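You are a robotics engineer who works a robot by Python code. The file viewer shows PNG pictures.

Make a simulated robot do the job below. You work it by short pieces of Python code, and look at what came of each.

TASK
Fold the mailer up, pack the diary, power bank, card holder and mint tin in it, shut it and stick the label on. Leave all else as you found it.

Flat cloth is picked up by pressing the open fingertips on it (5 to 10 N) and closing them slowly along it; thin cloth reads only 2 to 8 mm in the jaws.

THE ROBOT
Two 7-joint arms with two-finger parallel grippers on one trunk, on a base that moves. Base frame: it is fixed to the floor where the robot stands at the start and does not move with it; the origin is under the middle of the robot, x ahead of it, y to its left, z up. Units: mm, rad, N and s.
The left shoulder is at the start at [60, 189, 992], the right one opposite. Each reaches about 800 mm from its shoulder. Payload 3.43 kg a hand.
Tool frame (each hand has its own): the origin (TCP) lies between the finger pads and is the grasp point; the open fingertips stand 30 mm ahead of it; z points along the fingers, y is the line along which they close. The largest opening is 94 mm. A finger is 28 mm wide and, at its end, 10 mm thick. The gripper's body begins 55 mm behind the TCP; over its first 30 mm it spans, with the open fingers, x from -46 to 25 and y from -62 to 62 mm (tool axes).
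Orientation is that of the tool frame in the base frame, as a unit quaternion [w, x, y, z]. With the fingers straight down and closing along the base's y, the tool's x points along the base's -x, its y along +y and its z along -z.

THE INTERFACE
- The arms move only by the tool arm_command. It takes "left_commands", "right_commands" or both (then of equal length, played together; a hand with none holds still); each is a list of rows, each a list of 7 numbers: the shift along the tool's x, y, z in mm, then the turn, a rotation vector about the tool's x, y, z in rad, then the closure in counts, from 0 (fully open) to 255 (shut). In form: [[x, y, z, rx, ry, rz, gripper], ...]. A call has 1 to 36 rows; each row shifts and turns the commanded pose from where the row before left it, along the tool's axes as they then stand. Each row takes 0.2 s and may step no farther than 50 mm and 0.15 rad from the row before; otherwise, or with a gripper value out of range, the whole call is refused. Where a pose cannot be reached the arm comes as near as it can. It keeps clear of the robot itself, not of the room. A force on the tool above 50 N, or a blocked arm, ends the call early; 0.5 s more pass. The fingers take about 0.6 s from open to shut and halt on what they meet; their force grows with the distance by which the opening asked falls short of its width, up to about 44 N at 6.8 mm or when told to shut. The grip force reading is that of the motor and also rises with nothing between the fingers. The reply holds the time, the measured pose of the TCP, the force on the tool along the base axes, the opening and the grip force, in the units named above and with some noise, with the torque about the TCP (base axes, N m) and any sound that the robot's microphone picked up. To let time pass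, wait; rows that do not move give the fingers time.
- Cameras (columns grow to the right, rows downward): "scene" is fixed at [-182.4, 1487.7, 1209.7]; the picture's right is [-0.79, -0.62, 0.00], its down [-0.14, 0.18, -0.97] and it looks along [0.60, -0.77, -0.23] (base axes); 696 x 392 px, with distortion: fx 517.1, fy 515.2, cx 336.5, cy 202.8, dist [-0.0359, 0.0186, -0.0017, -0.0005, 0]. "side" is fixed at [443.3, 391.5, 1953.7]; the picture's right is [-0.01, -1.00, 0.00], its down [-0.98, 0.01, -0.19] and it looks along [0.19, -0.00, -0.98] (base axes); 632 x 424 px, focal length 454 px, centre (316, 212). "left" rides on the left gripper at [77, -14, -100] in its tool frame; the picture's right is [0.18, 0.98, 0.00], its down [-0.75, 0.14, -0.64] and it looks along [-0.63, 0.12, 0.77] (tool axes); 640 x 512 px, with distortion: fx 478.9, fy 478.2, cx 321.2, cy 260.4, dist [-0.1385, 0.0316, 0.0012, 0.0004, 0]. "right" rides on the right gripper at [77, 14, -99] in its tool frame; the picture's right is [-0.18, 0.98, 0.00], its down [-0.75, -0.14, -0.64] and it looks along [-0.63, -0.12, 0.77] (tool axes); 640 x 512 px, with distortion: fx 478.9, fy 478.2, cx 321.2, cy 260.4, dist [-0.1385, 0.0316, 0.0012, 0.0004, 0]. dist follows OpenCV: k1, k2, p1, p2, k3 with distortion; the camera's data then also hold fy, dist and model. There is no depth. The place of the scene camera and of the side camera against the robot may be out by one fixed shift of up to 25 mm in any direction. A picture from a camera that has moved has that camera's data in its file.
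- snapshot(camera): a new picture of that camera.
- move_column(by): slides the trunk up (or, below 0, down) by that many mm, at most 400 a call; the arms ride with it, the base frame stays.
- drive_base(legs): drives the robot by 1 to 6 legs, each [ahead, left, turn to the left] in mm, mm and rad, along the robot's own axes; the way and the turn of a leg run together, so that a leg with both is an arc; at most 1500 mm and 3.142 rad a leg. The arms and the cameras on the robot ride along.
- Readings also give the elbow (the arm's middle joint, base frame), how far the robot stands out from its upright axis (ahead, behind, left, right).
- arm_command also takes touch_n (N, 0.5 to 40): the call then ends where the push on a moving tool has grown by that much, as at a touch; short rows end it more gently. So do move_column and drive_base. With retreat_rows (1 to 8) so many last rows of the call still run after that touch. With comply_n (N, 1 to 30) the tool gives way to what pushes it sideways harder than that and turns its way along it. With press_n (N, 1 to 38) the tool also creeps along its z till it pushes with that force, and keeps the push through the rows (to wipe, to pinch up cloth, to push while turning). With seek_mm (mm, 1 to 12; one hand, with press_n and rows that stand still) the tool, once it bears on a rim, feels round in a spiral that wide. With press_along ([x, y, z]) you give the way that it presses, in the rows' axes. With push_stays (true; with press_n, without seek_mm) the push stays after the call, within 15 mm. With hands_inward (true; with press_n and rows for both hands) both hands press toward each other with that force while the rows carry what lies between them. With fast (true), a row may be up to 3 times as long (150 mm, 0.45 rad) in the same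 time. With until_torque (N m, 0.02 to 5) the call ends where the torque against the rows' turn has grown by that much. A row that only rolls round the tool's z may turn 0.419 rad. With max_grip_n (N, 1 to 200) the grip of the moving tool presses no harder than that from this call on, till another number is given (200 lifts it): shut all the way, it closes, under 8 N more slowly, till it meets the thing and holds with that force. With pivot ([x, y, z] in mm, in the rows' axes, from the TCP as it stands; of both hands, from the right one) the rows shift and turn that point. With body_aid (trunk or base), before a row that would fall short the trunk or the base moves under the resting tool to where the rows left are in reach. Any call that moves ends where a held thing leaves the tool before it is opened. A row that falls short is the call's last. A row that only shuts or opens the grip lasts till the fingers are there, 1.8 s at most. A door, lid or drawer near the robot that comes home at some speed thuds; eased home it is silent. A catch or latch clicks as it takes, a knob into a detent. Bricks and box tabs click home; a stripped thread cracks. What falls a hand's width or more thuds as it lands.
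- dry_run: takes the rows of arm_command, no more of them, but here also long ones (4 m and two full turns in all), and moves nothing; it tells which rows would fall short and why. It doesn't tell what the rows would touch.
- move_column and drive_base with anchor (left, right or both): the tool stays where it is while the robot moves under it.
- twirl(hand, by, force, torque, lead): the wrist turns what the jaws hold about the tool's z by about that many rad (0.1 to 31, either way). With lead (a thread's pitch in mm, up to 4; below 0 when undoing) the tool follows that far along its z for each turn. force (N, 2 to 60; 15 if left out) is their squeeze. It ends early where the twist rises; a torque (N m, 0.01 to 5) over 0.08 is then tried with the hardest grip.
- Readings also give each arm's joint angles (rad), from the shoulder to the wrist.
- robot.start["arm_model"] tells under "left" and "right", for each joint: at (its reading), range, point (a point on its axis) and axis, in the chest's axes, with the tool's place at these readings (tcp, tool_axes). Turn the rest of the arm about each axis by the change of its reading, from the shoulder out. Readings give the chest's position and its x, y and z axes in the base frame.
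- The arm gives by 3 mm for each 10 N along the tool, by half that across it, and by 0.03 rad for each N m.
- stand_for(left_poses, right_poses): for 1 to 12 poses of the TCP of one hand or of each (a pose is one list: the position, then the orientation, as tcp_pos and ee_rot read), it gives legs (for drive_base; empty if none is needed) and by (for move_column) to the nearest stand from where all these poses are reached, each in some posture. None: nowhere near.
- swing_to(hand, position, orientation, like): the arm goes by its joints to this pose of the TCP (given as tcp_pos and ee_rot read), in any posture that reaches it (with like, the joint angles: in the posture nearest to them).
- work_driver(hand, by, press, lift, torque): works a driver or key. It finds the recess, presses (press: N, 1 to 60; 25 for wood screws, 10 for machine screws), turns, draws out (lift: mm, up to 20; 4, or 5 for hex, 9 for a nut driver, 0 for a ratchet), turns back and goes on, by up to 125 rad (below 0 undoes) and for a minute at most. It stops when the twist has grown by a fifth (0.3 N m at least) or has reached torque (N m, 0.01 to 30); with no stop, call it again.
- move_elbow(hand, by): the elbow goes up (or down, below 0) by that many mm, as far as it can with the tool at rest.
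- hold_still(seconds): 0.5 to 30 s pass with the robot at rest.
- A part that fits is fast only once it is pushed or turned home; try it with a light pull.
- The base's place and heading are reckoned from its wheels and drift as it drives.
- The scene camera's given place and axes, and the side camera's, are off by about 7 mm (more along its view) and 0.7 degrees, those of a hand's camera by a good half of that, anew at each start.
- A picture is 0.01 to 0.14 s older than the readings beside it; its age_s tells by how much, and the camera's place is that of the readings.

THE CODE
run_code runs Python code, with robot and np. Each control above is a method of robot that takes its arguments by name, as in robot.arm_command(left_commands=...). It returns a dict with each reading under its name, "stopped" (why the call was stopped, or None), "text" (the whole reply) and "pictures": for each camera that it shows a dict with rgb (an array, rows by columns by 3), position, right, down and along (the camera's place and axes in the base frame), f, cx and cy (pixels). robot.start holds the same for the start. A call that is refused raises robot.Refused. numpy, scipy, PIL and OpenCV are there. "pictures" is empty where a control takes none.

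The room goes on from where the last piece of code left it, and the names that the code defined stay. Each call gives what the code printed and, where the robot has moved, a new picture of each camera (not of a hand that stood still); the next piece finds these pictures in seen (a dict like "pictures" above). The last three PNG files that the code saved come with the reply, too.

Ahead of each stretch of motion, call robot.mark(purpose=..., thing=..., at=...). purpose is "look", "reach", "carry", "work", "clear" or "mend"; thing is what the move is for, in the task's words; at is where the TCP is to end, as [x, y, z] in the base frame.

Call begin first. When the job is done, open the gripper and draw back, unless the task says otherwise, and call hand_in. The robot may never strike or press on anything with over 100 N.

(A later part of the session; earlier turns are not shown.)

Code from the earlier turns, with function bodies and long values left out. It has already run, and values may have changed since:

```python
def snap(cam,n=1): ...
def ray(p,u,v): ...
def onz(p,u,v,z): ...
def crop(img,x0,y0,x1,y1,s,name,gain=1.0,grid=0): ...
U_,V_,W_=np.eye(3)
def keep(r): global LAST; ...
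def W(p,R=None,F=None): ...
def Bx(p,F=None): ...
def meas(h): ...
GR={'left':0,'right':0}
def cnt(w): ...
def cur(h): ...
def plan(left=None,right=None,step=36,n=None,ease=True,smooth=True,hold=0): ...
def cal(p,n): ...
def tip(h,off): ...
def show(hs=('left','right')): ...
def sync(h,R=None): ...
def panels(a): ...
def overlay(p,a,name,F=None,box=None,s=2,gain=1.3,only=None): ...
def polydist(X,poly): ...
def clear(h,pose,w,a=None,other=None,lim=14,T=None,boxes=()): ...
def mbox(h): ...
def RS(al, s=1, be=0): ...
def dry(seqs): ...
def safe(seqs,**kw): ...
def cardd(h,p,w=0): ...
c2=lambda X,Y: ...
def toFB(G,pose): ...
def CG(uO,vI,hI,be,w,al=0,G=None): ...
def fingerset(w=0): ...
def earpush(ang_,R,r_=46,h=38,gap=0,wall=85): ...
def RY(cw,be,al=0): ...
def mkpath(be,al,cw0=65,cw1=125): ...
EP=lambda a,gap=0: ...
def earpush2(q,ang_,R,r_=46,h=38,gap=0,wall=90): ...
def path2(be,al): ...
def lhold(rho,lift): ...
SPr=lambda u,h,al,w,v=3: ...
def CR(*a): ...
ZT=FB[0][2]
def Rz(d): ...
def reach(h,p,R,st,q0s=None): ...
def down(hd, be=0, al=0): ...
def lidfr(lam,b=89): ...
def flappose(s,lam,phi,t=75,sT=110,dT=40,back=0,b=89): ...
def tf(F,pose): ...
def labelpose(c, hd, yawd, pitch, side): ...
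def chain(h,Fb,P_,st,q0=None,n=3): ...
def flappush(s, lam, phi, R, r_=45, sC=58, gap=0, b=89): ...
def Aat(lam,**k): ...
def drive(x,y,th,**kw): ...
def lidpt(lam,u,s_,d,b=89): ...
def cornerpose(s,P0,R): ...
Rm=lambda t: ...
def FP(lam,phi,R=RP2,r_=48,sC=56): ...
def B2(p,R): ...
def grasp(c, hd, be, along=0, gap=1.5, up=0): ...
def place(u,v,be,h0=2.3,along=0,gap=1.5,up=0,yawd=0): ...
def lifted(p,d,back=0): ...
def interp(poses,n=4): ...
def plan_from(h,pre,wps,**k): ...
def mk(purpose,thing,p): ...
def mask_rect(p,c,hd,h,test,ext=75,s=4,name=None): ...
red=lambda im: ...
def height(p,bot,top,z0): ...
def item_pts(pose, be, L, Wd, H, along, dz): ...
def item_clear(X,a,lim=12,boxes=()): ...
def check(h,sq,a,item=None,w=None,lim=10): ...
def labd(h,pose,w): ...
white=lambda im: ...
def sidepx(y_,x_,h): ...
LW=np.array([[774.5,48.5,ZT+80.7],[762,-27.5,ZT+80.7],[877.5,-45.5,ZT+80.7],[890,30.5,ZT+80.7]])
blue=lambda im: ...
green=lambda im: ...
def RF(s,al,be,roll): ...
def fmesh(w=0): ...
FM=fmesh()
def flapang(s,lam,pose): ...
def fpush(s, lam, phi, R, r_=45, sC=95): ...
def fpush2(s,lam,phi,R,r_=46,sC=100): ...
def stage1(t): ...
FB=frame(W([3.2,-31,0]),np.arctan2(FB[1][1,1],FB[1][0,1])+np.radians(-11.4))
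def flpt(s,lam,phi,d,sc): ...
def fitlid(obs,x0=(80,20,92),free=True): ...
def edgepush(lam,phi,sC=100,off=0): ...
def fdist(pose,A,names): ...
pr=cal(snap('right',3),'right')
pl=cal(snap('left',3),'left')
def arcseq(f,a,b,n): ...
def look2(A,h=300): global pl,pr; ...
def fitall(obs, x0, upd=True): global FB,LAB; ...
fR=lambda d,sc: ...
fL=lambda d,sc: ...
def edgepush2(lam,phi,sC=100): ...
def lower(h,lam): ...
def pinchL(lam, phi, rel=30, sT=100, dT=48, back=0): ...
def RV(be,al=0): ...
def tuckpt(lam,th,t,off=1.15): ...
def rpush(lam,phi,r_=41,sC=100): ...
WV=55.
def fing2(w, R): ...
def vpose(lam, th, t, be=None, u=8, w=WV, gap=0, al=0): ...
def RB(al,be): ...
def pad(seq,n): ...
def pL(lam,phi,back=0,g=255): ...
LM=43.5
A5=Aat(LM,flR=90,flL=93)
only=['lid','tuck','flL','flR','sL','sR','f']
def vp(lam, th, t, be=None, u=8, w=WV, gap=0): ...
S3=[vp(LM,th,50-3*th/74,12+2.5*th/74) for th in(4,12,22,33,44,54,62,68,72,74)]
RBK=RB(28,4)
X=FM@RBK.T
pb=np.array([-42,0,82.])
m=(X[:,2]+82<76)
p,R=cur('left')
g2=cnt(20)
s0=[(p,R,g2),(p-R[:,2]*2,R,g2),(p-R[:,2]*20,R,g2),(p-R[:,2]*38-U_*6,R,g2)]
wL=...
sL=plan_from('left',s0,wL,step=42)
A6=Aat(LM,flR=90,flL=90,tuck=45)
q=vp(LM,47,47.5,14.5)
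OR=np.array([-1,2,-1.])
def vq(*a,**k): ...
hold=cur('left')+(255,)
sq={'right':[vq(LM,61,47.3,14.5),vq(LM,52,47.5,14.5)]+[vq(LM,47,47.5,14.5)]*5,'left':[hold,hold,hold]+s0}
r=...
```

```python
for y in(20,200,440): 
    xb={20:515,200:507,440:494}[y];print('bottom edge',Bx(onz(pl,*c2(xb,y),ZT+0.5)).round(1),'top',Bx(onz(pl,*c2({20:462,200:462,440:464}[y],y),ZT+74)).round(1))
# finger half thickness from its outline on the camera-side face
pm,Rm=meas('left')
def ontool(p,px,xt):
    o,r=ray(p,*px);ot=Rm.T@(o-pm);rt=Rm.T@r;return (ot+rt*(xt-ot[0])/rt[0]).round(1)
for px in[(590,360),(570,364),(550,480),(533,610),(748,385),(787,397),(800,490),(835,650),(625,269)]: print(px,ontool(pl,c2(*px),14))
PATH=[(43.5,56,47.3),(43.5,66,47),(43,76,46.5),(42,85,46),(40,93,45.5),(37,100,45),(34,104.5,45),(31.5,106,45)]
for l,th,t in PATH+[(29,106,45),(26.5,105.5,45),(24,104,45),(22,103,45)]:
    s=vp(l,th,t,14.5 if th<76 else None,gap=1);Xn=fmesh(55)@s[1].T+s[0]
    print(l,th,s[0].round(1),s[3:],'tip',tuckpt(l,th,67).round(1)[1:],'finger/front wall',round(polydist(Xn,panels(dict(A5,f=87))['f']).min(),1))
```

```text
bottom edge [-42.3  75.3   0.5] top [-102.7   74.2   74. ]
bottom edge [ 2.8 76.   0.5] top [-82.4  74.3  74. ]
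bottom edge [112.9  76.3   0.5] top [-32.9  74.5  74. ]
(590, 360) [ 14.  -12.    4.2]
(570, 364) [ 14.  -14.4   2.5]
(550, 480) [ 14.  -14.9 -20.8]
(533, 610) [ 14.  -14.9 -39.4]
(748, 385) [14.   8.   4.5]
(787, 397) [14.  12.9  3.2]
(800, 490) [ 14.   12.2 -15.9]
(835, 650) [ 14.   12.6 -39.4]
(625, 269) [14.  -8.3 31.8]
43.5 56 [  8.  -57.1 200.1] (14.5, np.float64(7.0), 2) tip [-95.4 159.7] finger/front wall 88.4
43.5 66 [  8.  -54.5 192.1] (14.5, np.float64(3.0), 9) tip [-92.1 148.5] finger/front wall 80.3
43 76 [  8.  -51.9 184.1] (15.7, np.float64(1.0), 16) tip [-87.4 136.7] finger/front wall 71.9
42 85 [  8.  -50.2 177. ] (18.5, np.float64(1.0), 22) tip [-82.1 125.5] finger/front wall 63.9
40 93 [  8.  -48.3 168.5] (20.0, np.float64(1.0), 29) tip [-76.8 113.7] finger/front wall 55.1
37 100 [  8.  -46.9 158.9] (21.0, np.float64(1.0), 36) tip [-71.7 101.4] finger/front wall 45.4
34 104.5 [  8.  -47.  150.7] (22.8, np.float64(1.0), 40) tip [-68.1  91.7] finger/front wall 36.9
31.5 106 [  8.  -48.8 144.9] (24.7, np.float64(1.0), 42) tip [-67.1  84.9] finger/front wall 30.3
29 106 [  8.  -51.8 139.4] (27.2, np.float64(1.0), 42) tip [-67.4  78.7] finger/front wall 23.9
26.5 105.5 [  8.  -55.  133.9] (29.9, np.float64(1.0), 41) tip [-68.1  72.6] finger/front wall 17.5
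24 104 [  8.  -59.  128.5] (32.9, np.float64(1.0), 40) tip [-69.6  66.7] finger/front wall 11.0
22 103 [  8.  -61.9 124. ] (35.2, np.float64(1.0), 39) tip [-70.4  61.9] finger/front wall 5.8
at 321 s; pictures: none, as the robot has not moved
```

```python
p,R=cur('left');bsP=(p+[0,-10.3,0],R,255)
def vz(l,th,t,dv=0):
    s=vp(l,th,t,14.5 if th<76 else None,gap=1);return s[0]+OR+[0,dv,0],s[1],s[2]
sR=[cur('right')+(cnt(WV),)]+[vz(l,th,t,2.0*np.clip((th-60)/35,0,1)) for l,th,t in [(43.5,51,47.4)]+PATH]
sq={'left':[(p+[0,-7,0],R,255)]+[bsP]*(len(sR)-1),'right':sR}
mk('work','mailer',vz(22,103,45)[0]);r=safe(sq)
look2(Aat(31.5,flR=90,flL=90,tuck=106,f=87),400);r=keep(robot.hold_still(seconds=0.5));show()
pc=cal(snap('scene',6),'scene');overlay(pc,Aat(31.5,flR=90,flL=90,tuck=106,f=87),'b.png',box=(335,150,465,250),s=8,only=only)
```

```text
None | time: 324.1
left tcp [-42.1  88.8  81.5] off [-0.1 -0.7 -0.5] [0.2 0.3 0.2] F [0.1 2.9 0.6] T [ 0.    0.03 -0.01] w 0.4 g 34.1
right tcp [  8.1 -47.1 144.8] off [ 1.1 -2.3  0.9] [-0.1  0.1  0.4] F [-0.9 -2.4  3.8] T [ 0.05 -0.04  0.02] w 53.4 g 3.2
left tcp [-42.1  88.8  81.5] off [-0.1 -0.7 -0.5] [0.2 0.3 0.2] Fm [0.2 1.6 0.6] T [ 0.    0.03 -0.02] w 0.4 g 33.9
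right tcp [  8.1 -47.1 144.7] off [ 1.1 -2.3  0.8] [0.1 0.1 0.4] Fm [-0.6 -2.3  3.4] T [-0.    0.04 -0.01] w 53.3 g 3.0
at 325 s; pictures: scene, right, left, side, a.png, b.png
```

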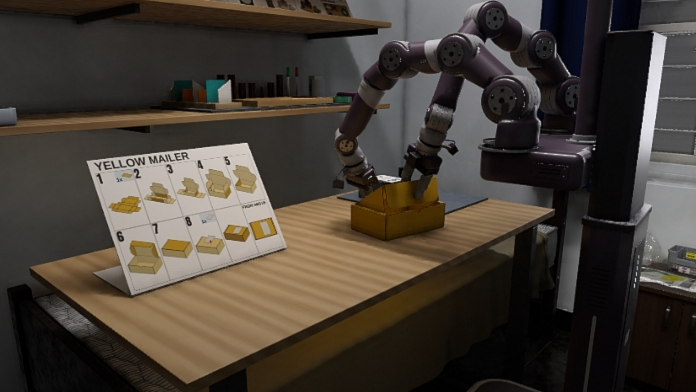

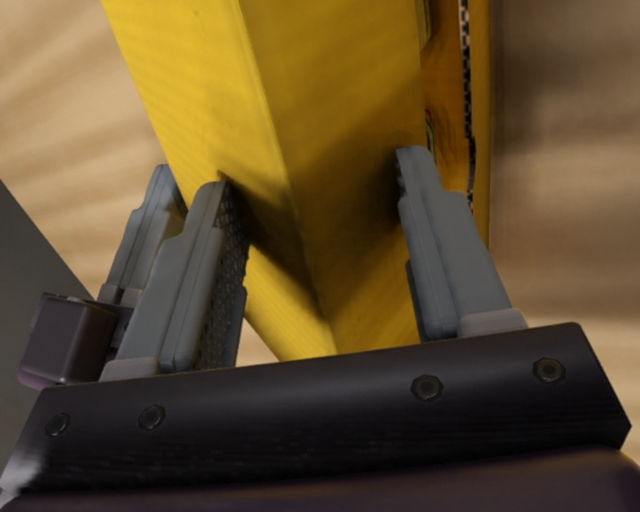

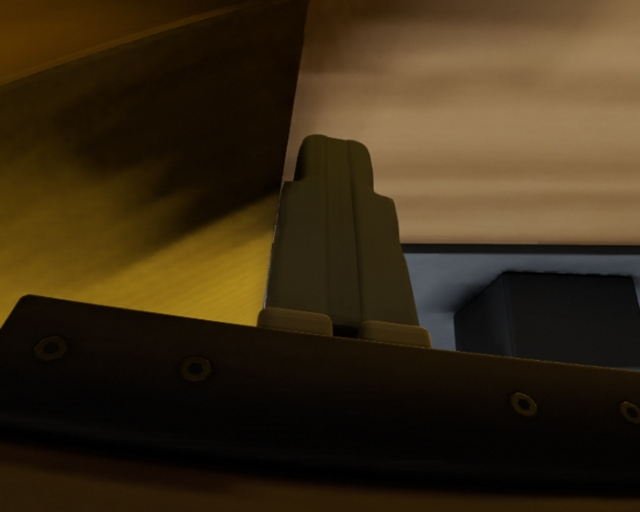

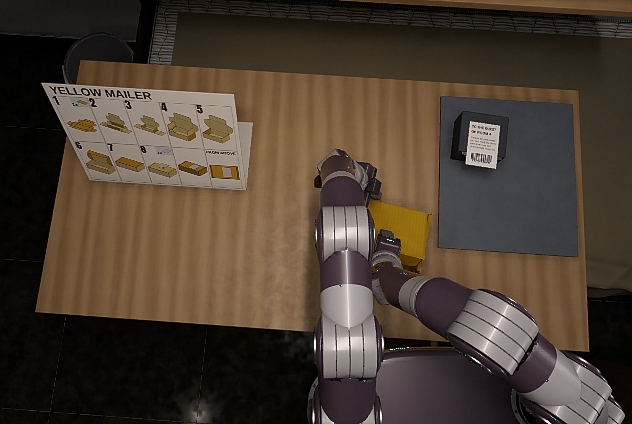

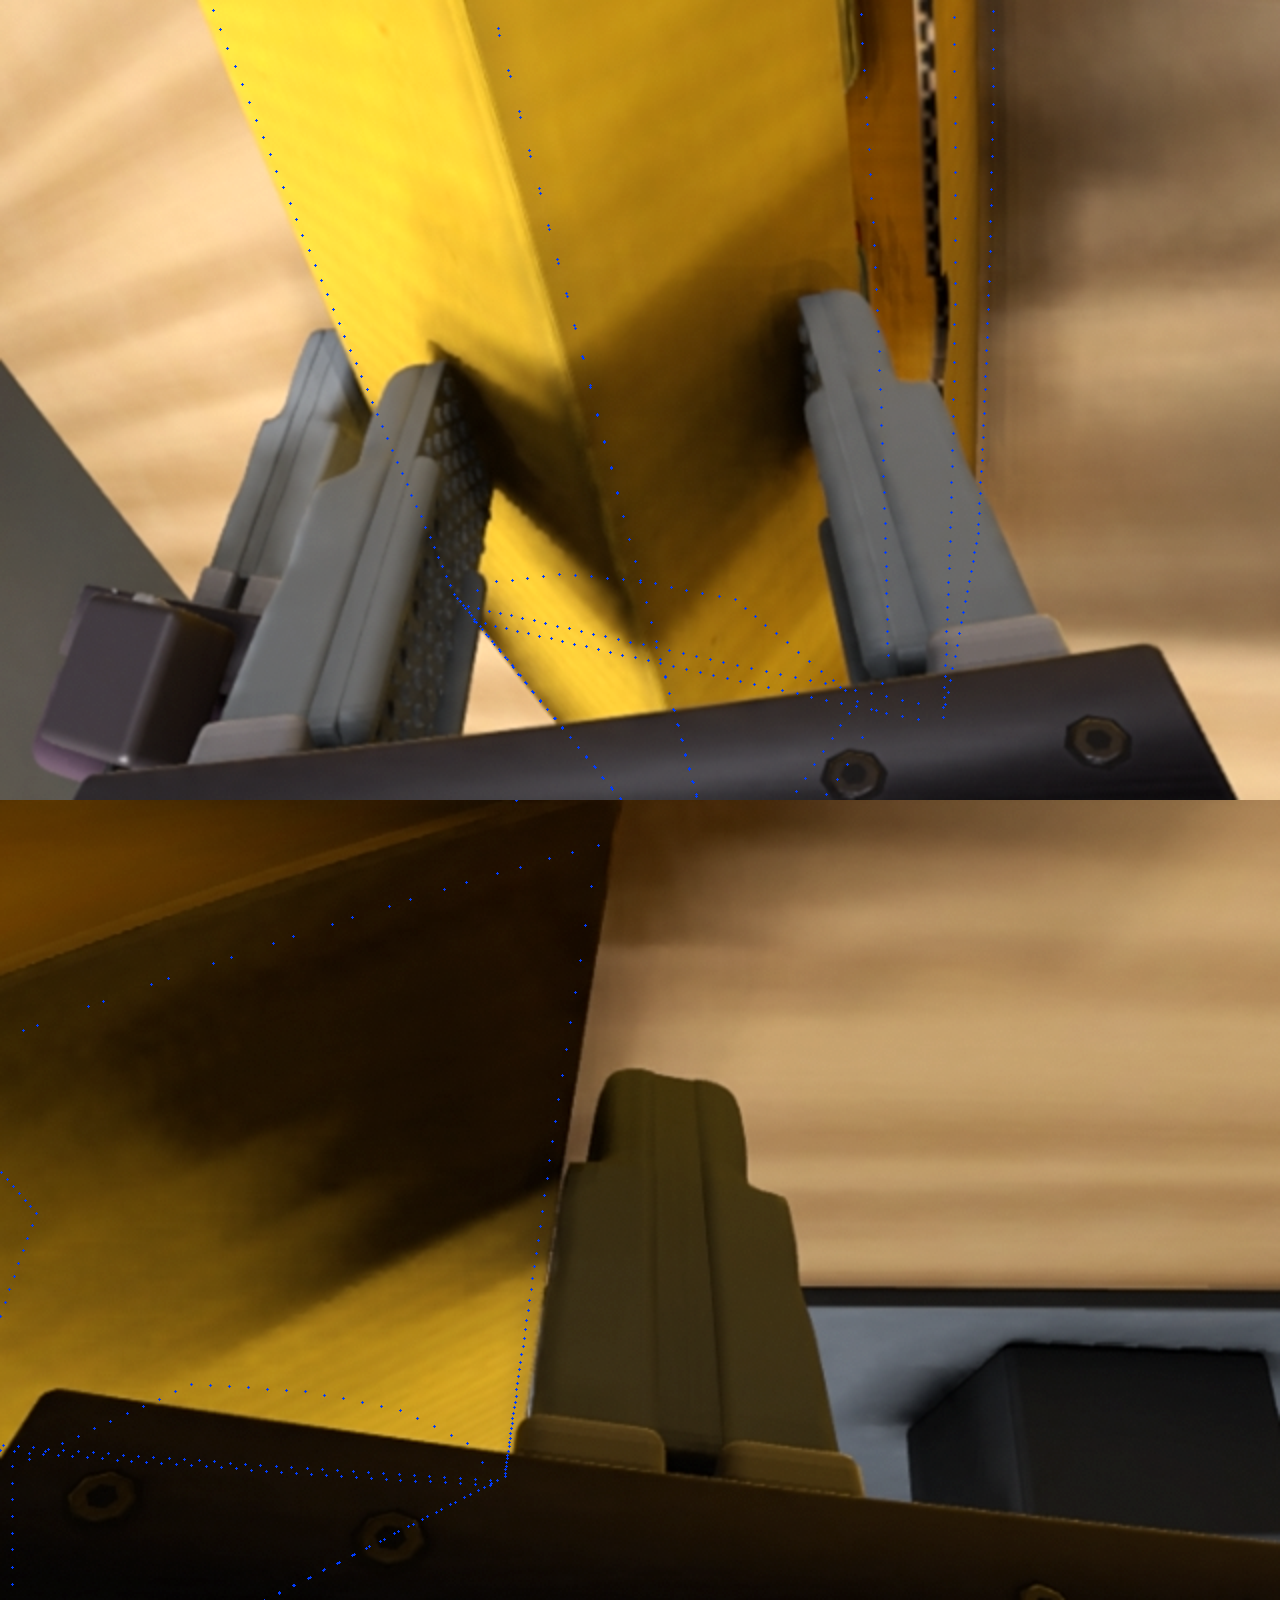

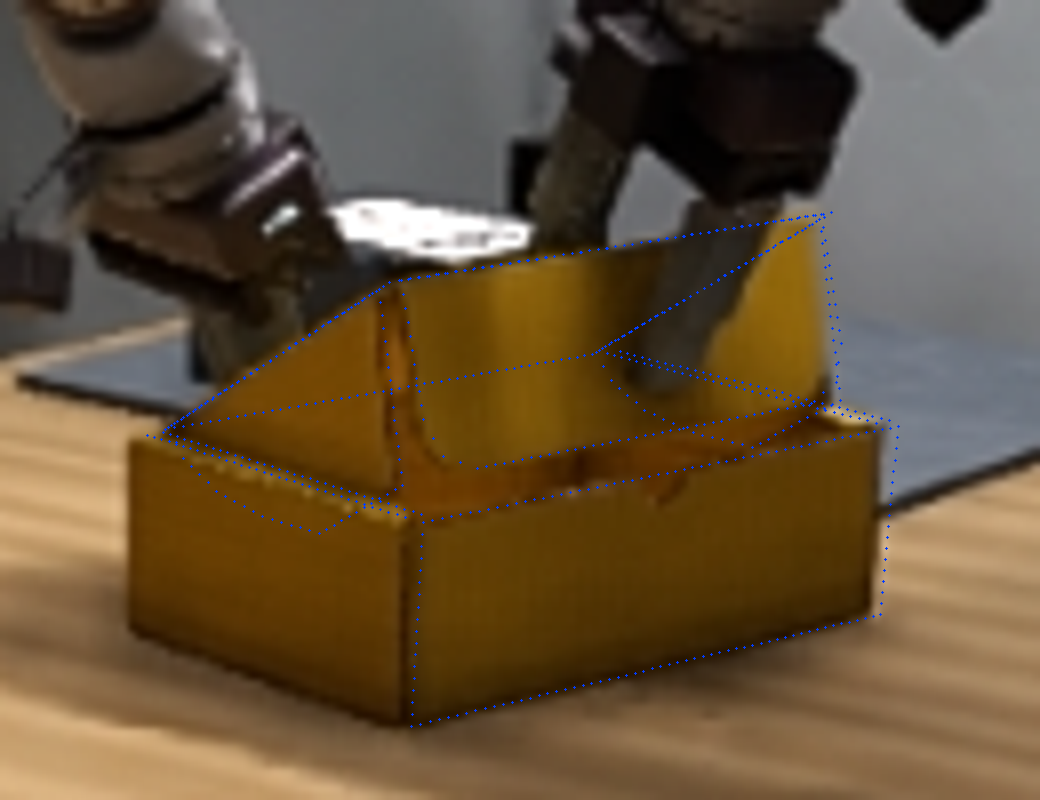

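```python
print('cam',Bx(pr['position']).round(0))
for nm,pts,hs in[('tuck edge',[(838,10),(846,130),(861,280)],(82,86,90)),('wall inner',[(915,10),(921,130),(928,270)],(74.5,)),('wall outer',[(931,10),(936,130),(942,270)],(74.5,)),('crease',[(466,10),(520,215),(665,690)],(150,)),('hinge',[(200,2),(330,320)],(74.5,))]:
    for h in hs: print(nm,h,[Bx(onz(pr,*c2(*q),ZT+h)).round(1)[:2].tolist() for q in pts])
print(tip('right',[0,26.7,30]).round(1),tip('right',[0,-26.7,30]).round(1))
```

```text
cam [  94. -104.  232.]
tuck edge 82 [[59.5, -61.5], [40.8, -61.4], [14.0, -62.3]]
tuck edge 86 [[60.4, -62.7], [42.3, -62.5], [16.1, -63.4]]
tuck edge 90 [[61.3, -63.8], [43.7, -63.7], [18.3, -64.6]]
wall inner 74.5 [[57.1, -71.5], [38.1, -71.8], [12.7, -72.5]]
wall outer 74.5 [[57.0, -73.9], [38.1, -74.2], [12.8, -75.0]]
crease 150 [[78.2, -44.7], [56.6, -44.5], [-22.4, -47.1]]
hinge 74.5 [[74.3, 78.3], [-5.7, 78.3]]
[  8.1 -58.7 106.3] [  7.8 -10.3 128.7]
at 325 s; pictures: none, as the robot has not moved
```

```python
sR=[vz(l,th,t,3.0) for l,th,t in[(30,106,45),(27.5,105.5,45),(25,104.5,45),(23,103.3,44.7),(22,103,44.5)]]
r=safe({'right':sR})
pr=cal(snap('right',3),'right');crop(pr['rgb'],160,0,640,380,3,'a.png',1.2,20)
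pc=cal(snap('scene',6),'scene');crop(pc['rgb'],335,150,465,250,8,'b.png',1.4)
```

```text
None | time: 326.0
right tcp [  8.3 -58.9 122.7] off [ 1.3 -2.7 -0.6] [0.2 0.  0.3] F [ 0.1 -0.1  2.1] T [0.05 0.   0.04] w 55.1 g 3.5
at 326 s; pictures: scene, right, side, a.png, b.png
```

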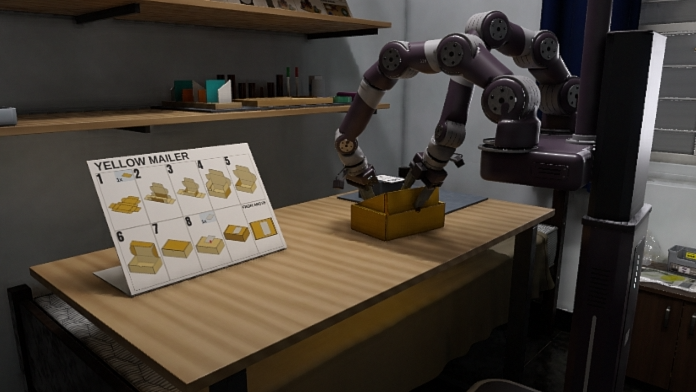

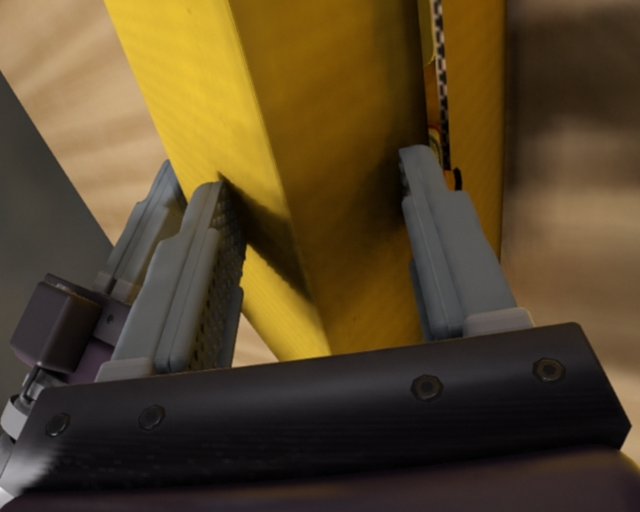

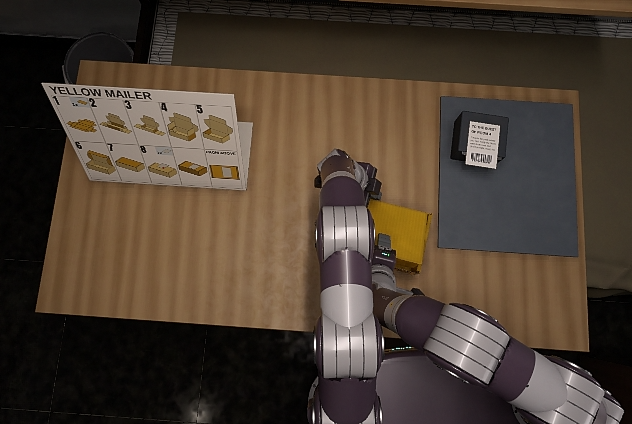

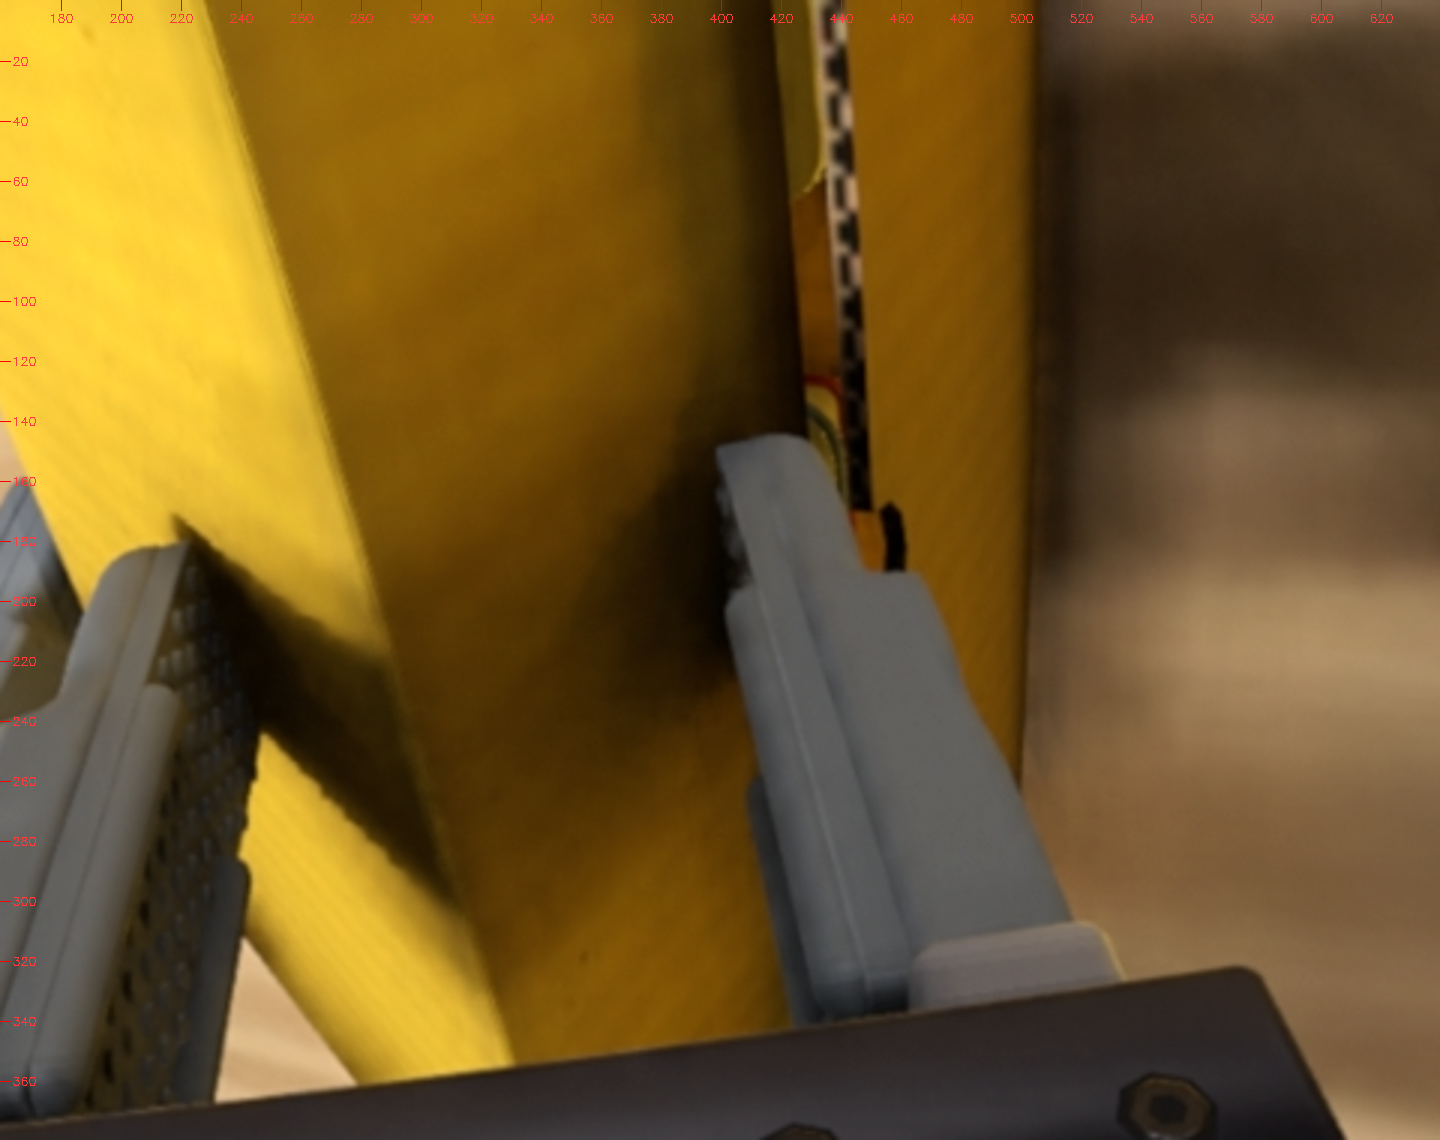

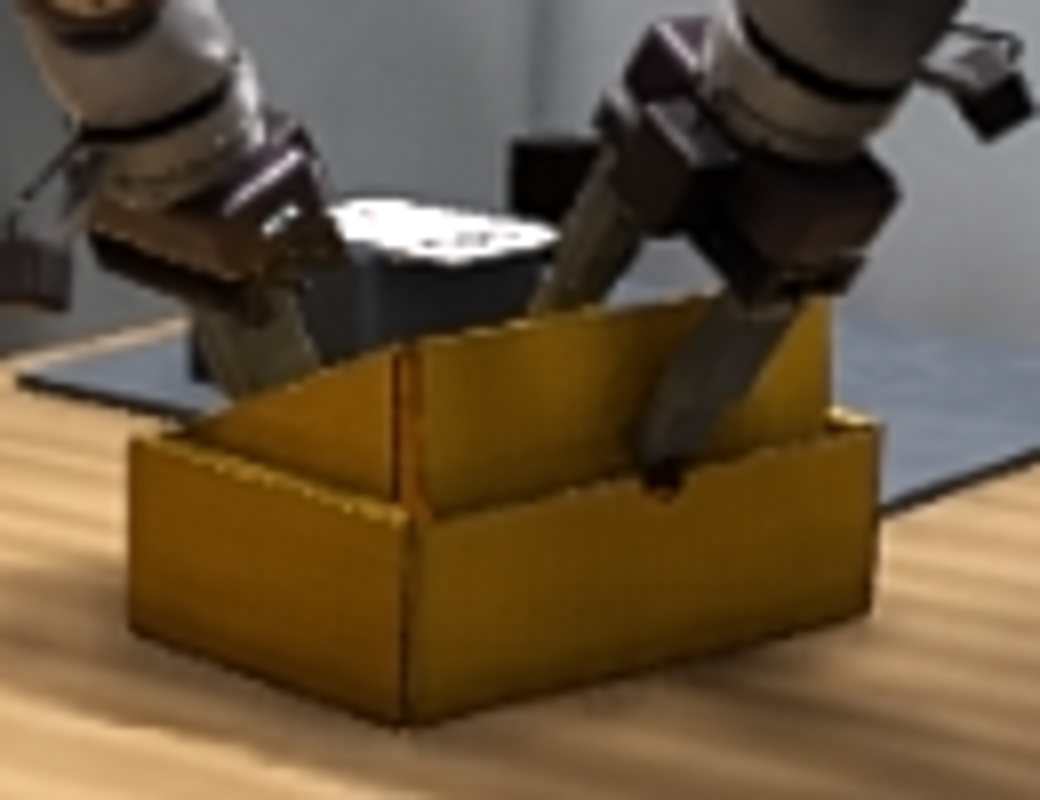

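```python
FB=(W([0,3,0]),FB[1]);LAB=np.array([Bx(x) for x in LW])
H0=lidfr(0)[0];ft=tip('right',[0,-27.5,30]);d_=ft-H0;print(ft,np.hypot(d_[1],d_[2]),np.degrees(np.arctan2(d_[2],-d_[1])))
s_f=np.hypot(d_[1],d_[2]);OR=cur('right')[0]-mbox('right')[0];OR=np.array([OR[0],OR[1]*.7,0])
def lidpress(lam,be):
    R=RV(be);H,S,Dn=lidfr(lam);N,Fa=fing2(WV,R);ci=R@[0,-WV/2,30]
    p=H+S*s_f-Dn*1.15-ci+Dn*(ci@Dn-(Fa@Dn).max());p[0]=8
    return p+OR,R,cnt(WV)
steps=[(21.3,30),(20.3,22),(18.5,14),(15,7),(10.5,2),(6,-1),(2.7,-2),(0.7,-2),(-0.5,-2),(-1,-2)]
sR=[lidpress(*a) for a in steps]
for (l,b),s in zip(steps,sR):
    Xn=fmesh(55)@s[1].T+s[0]-OR;P_=panels(Aat(l,f=87,tuck=90+l*.6));print(l,s[0].round(1),round(polydist(Xn,P_['f']).min(),1),round(polydist(Xn,P_['tuck']).min(),1),clear('right',s,55,other=('left',mbox('left'),0),lim=10))
mk('work','mailer',sR[-1][0]);r=safe({'right':sR})
r=keep(robot.hold_still(seconds=0.5));show();print(tip('right',[0,-27.5,30]))
pr=cal(snap('right',3),'right');crop(pr['rgb'],0,0,640,400,2,'a.png',1.1,20)
pc=cal(snap('scene',6),'scene');crop(pc['rgb'],335,150,465,250,8,'b.png',1.4)
```

```text
[  8.10238577 -22.19856881 113.58910946] 104.8911297777193 22.269654999459522
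21.3 [  6.7 -59.3 125.2] 8.1 4.3 []
20.3 [  6.7 -57.9 128.8] 14.3 8.7 []
18.5 [  6.7 -56.3 130.7] 19.8 12.3 []
15 [  6.7 -55.2 128.5] 21.1 14.5 []
10.5 [  6.7 -54.7 123.1] 18.4 15.4 []
6 [  6.7 -54.4 116.4] 14.1 15.6 []
2.7 [  6.7 -54.4 110.9] 10.4 15.6 []
0.7 [  6.7 -54.5 107.3] 8.4 15.7 []
-0.5 [  6.7 -54.6 105.2] 7.8 15.9 []
-1 [  6.7 -54.6 104.4] 7.6 15.9 []
stopped in row 4 (right hand): the held thing left the tool; the commanded pose is now the measured one | time: 327.2
right tcp [  8.7 -59.7 130.3] off [0. 0. 0.] [0. 0. 0.] F [0.3 0.1 0.5] T [ 0.02 -0.05 -0.02] w 54.6 g 0.1
left tcp [-41.   86.3  82. ] off [ 1.  -0.2  0. ] [0.3 0.4 0.2] Fm [-0.1  0.3 -0.3] T [-0.02  0.   -0.01] w 0.4 g 33.9
right tcp [  8.6 -56.2 130.9] off [-0.1  3.5  0.6] [0. 0. 0.] Fm [ 0.  -0.1 -0. ] T [0.   0.02 0.03] w 54.6 g 0.0
[  8.60149126 -19.95847925 112.35972556]
at 328 s; pictures: scene, right, side, a.png, b.png
```

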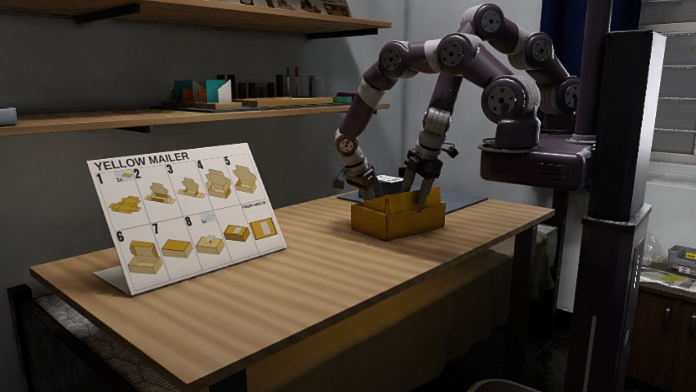

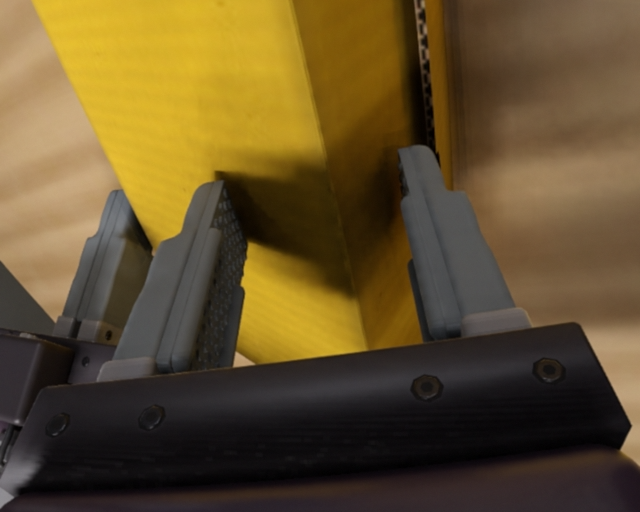

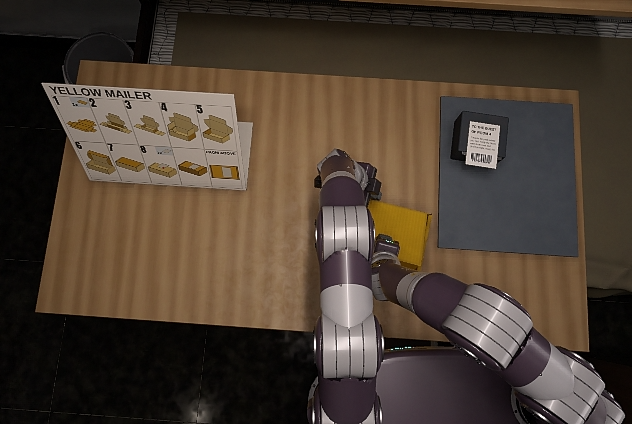

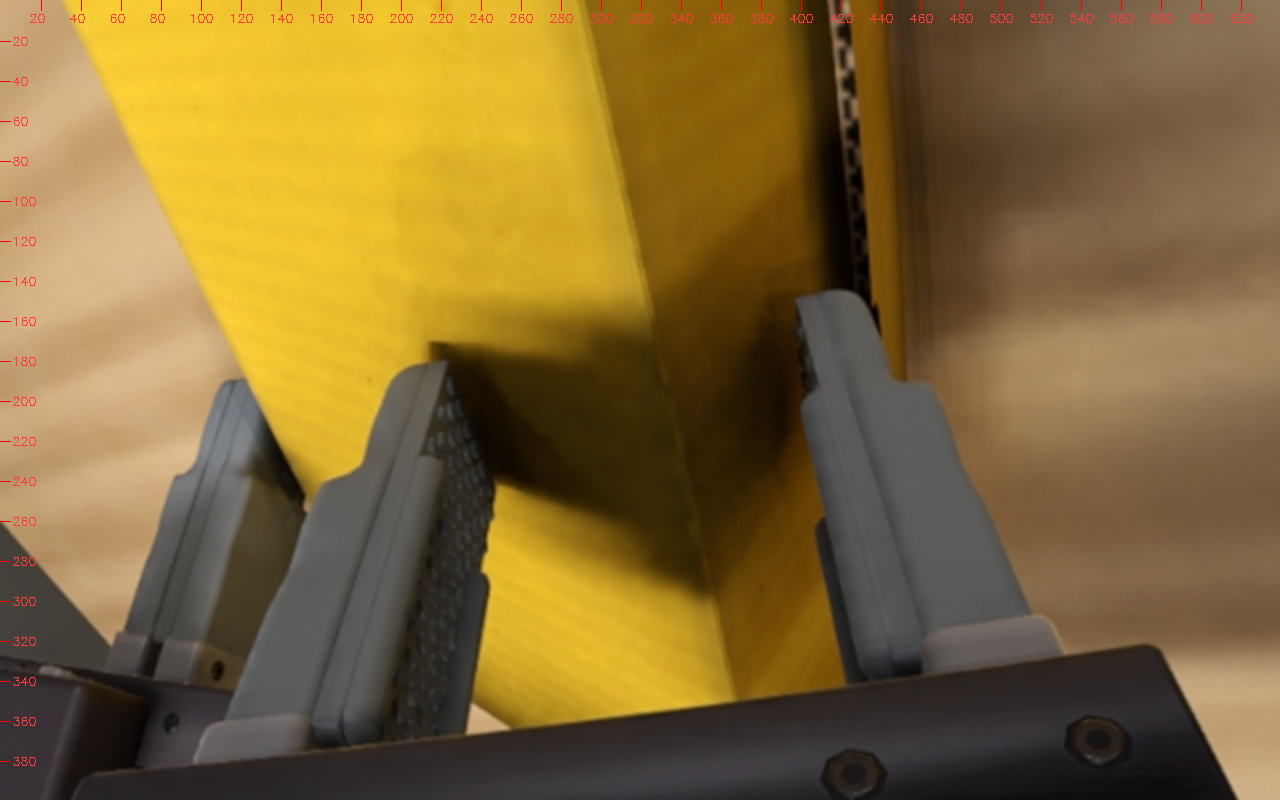

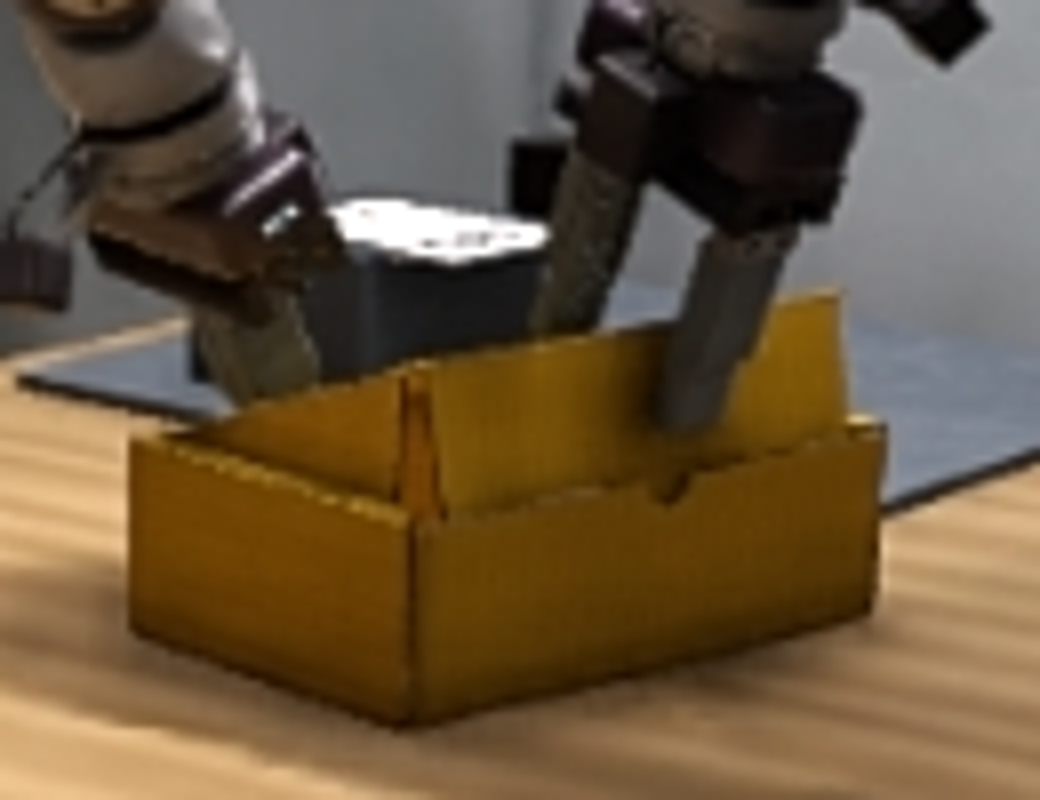

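```python
sync('right');GR['right']=round(cnt(WV));OR=np.zeros(3)
print(np.degrees(np.arctan2(mbox('right')[1][1,2],-mbox('right')[1][2,2])))
steps=[(18.5,13),(15,7),(10.5,2),(6,-1),(2.7,-2),(0.7,-2),(-0.5,-2),(-1,-2)]
sR=[lidpress(*a) for a in steps]
r=safe({'right':sR})
r=keep(robot.hold_still(seconds=0.5));show();print(tip('right',[0,-27.5,30]))
pr=cal(snap('right',3),'right');crop(pr['rgb'],0,0,640,400,2,'a.png',1.1,20)
pc=cal(snap('scene',6),'scene');crop(pc['rgb'],335,150,465,250,8,'b.png',1.4)
```

```text
20.34645911204717
None | time: 329.5
right tcp [  8.3 -59.6 105.3] off [ 0.3 -3.1  1. ] [0.4 0.  0. ] F [-1.6  1.   3. ] T [0.14 0.05 0.06] w 54.6 g 0.1
left tcp [-41.9  86.7  81.2] off [ 0.1  0.2 -0.8] [0.3 0.4 0.2] Fm [ 0.  -0.2 -0.1] T [-0.    0.01 -0.05] w 0.4 g 33.9
right tcp [  8.4 -59.5 105.1] off [ 0.4 -3.1  0.8] [0.4 0.  0. ] Fm [-1.6  0.6  3.3] T [0.13 0.08 0.04] w 54.8 g 1.0
[  8.35599149 -32.8753739   74.39030659]
at 330 s; pictures: scene, right, side, a.png, b.png
```

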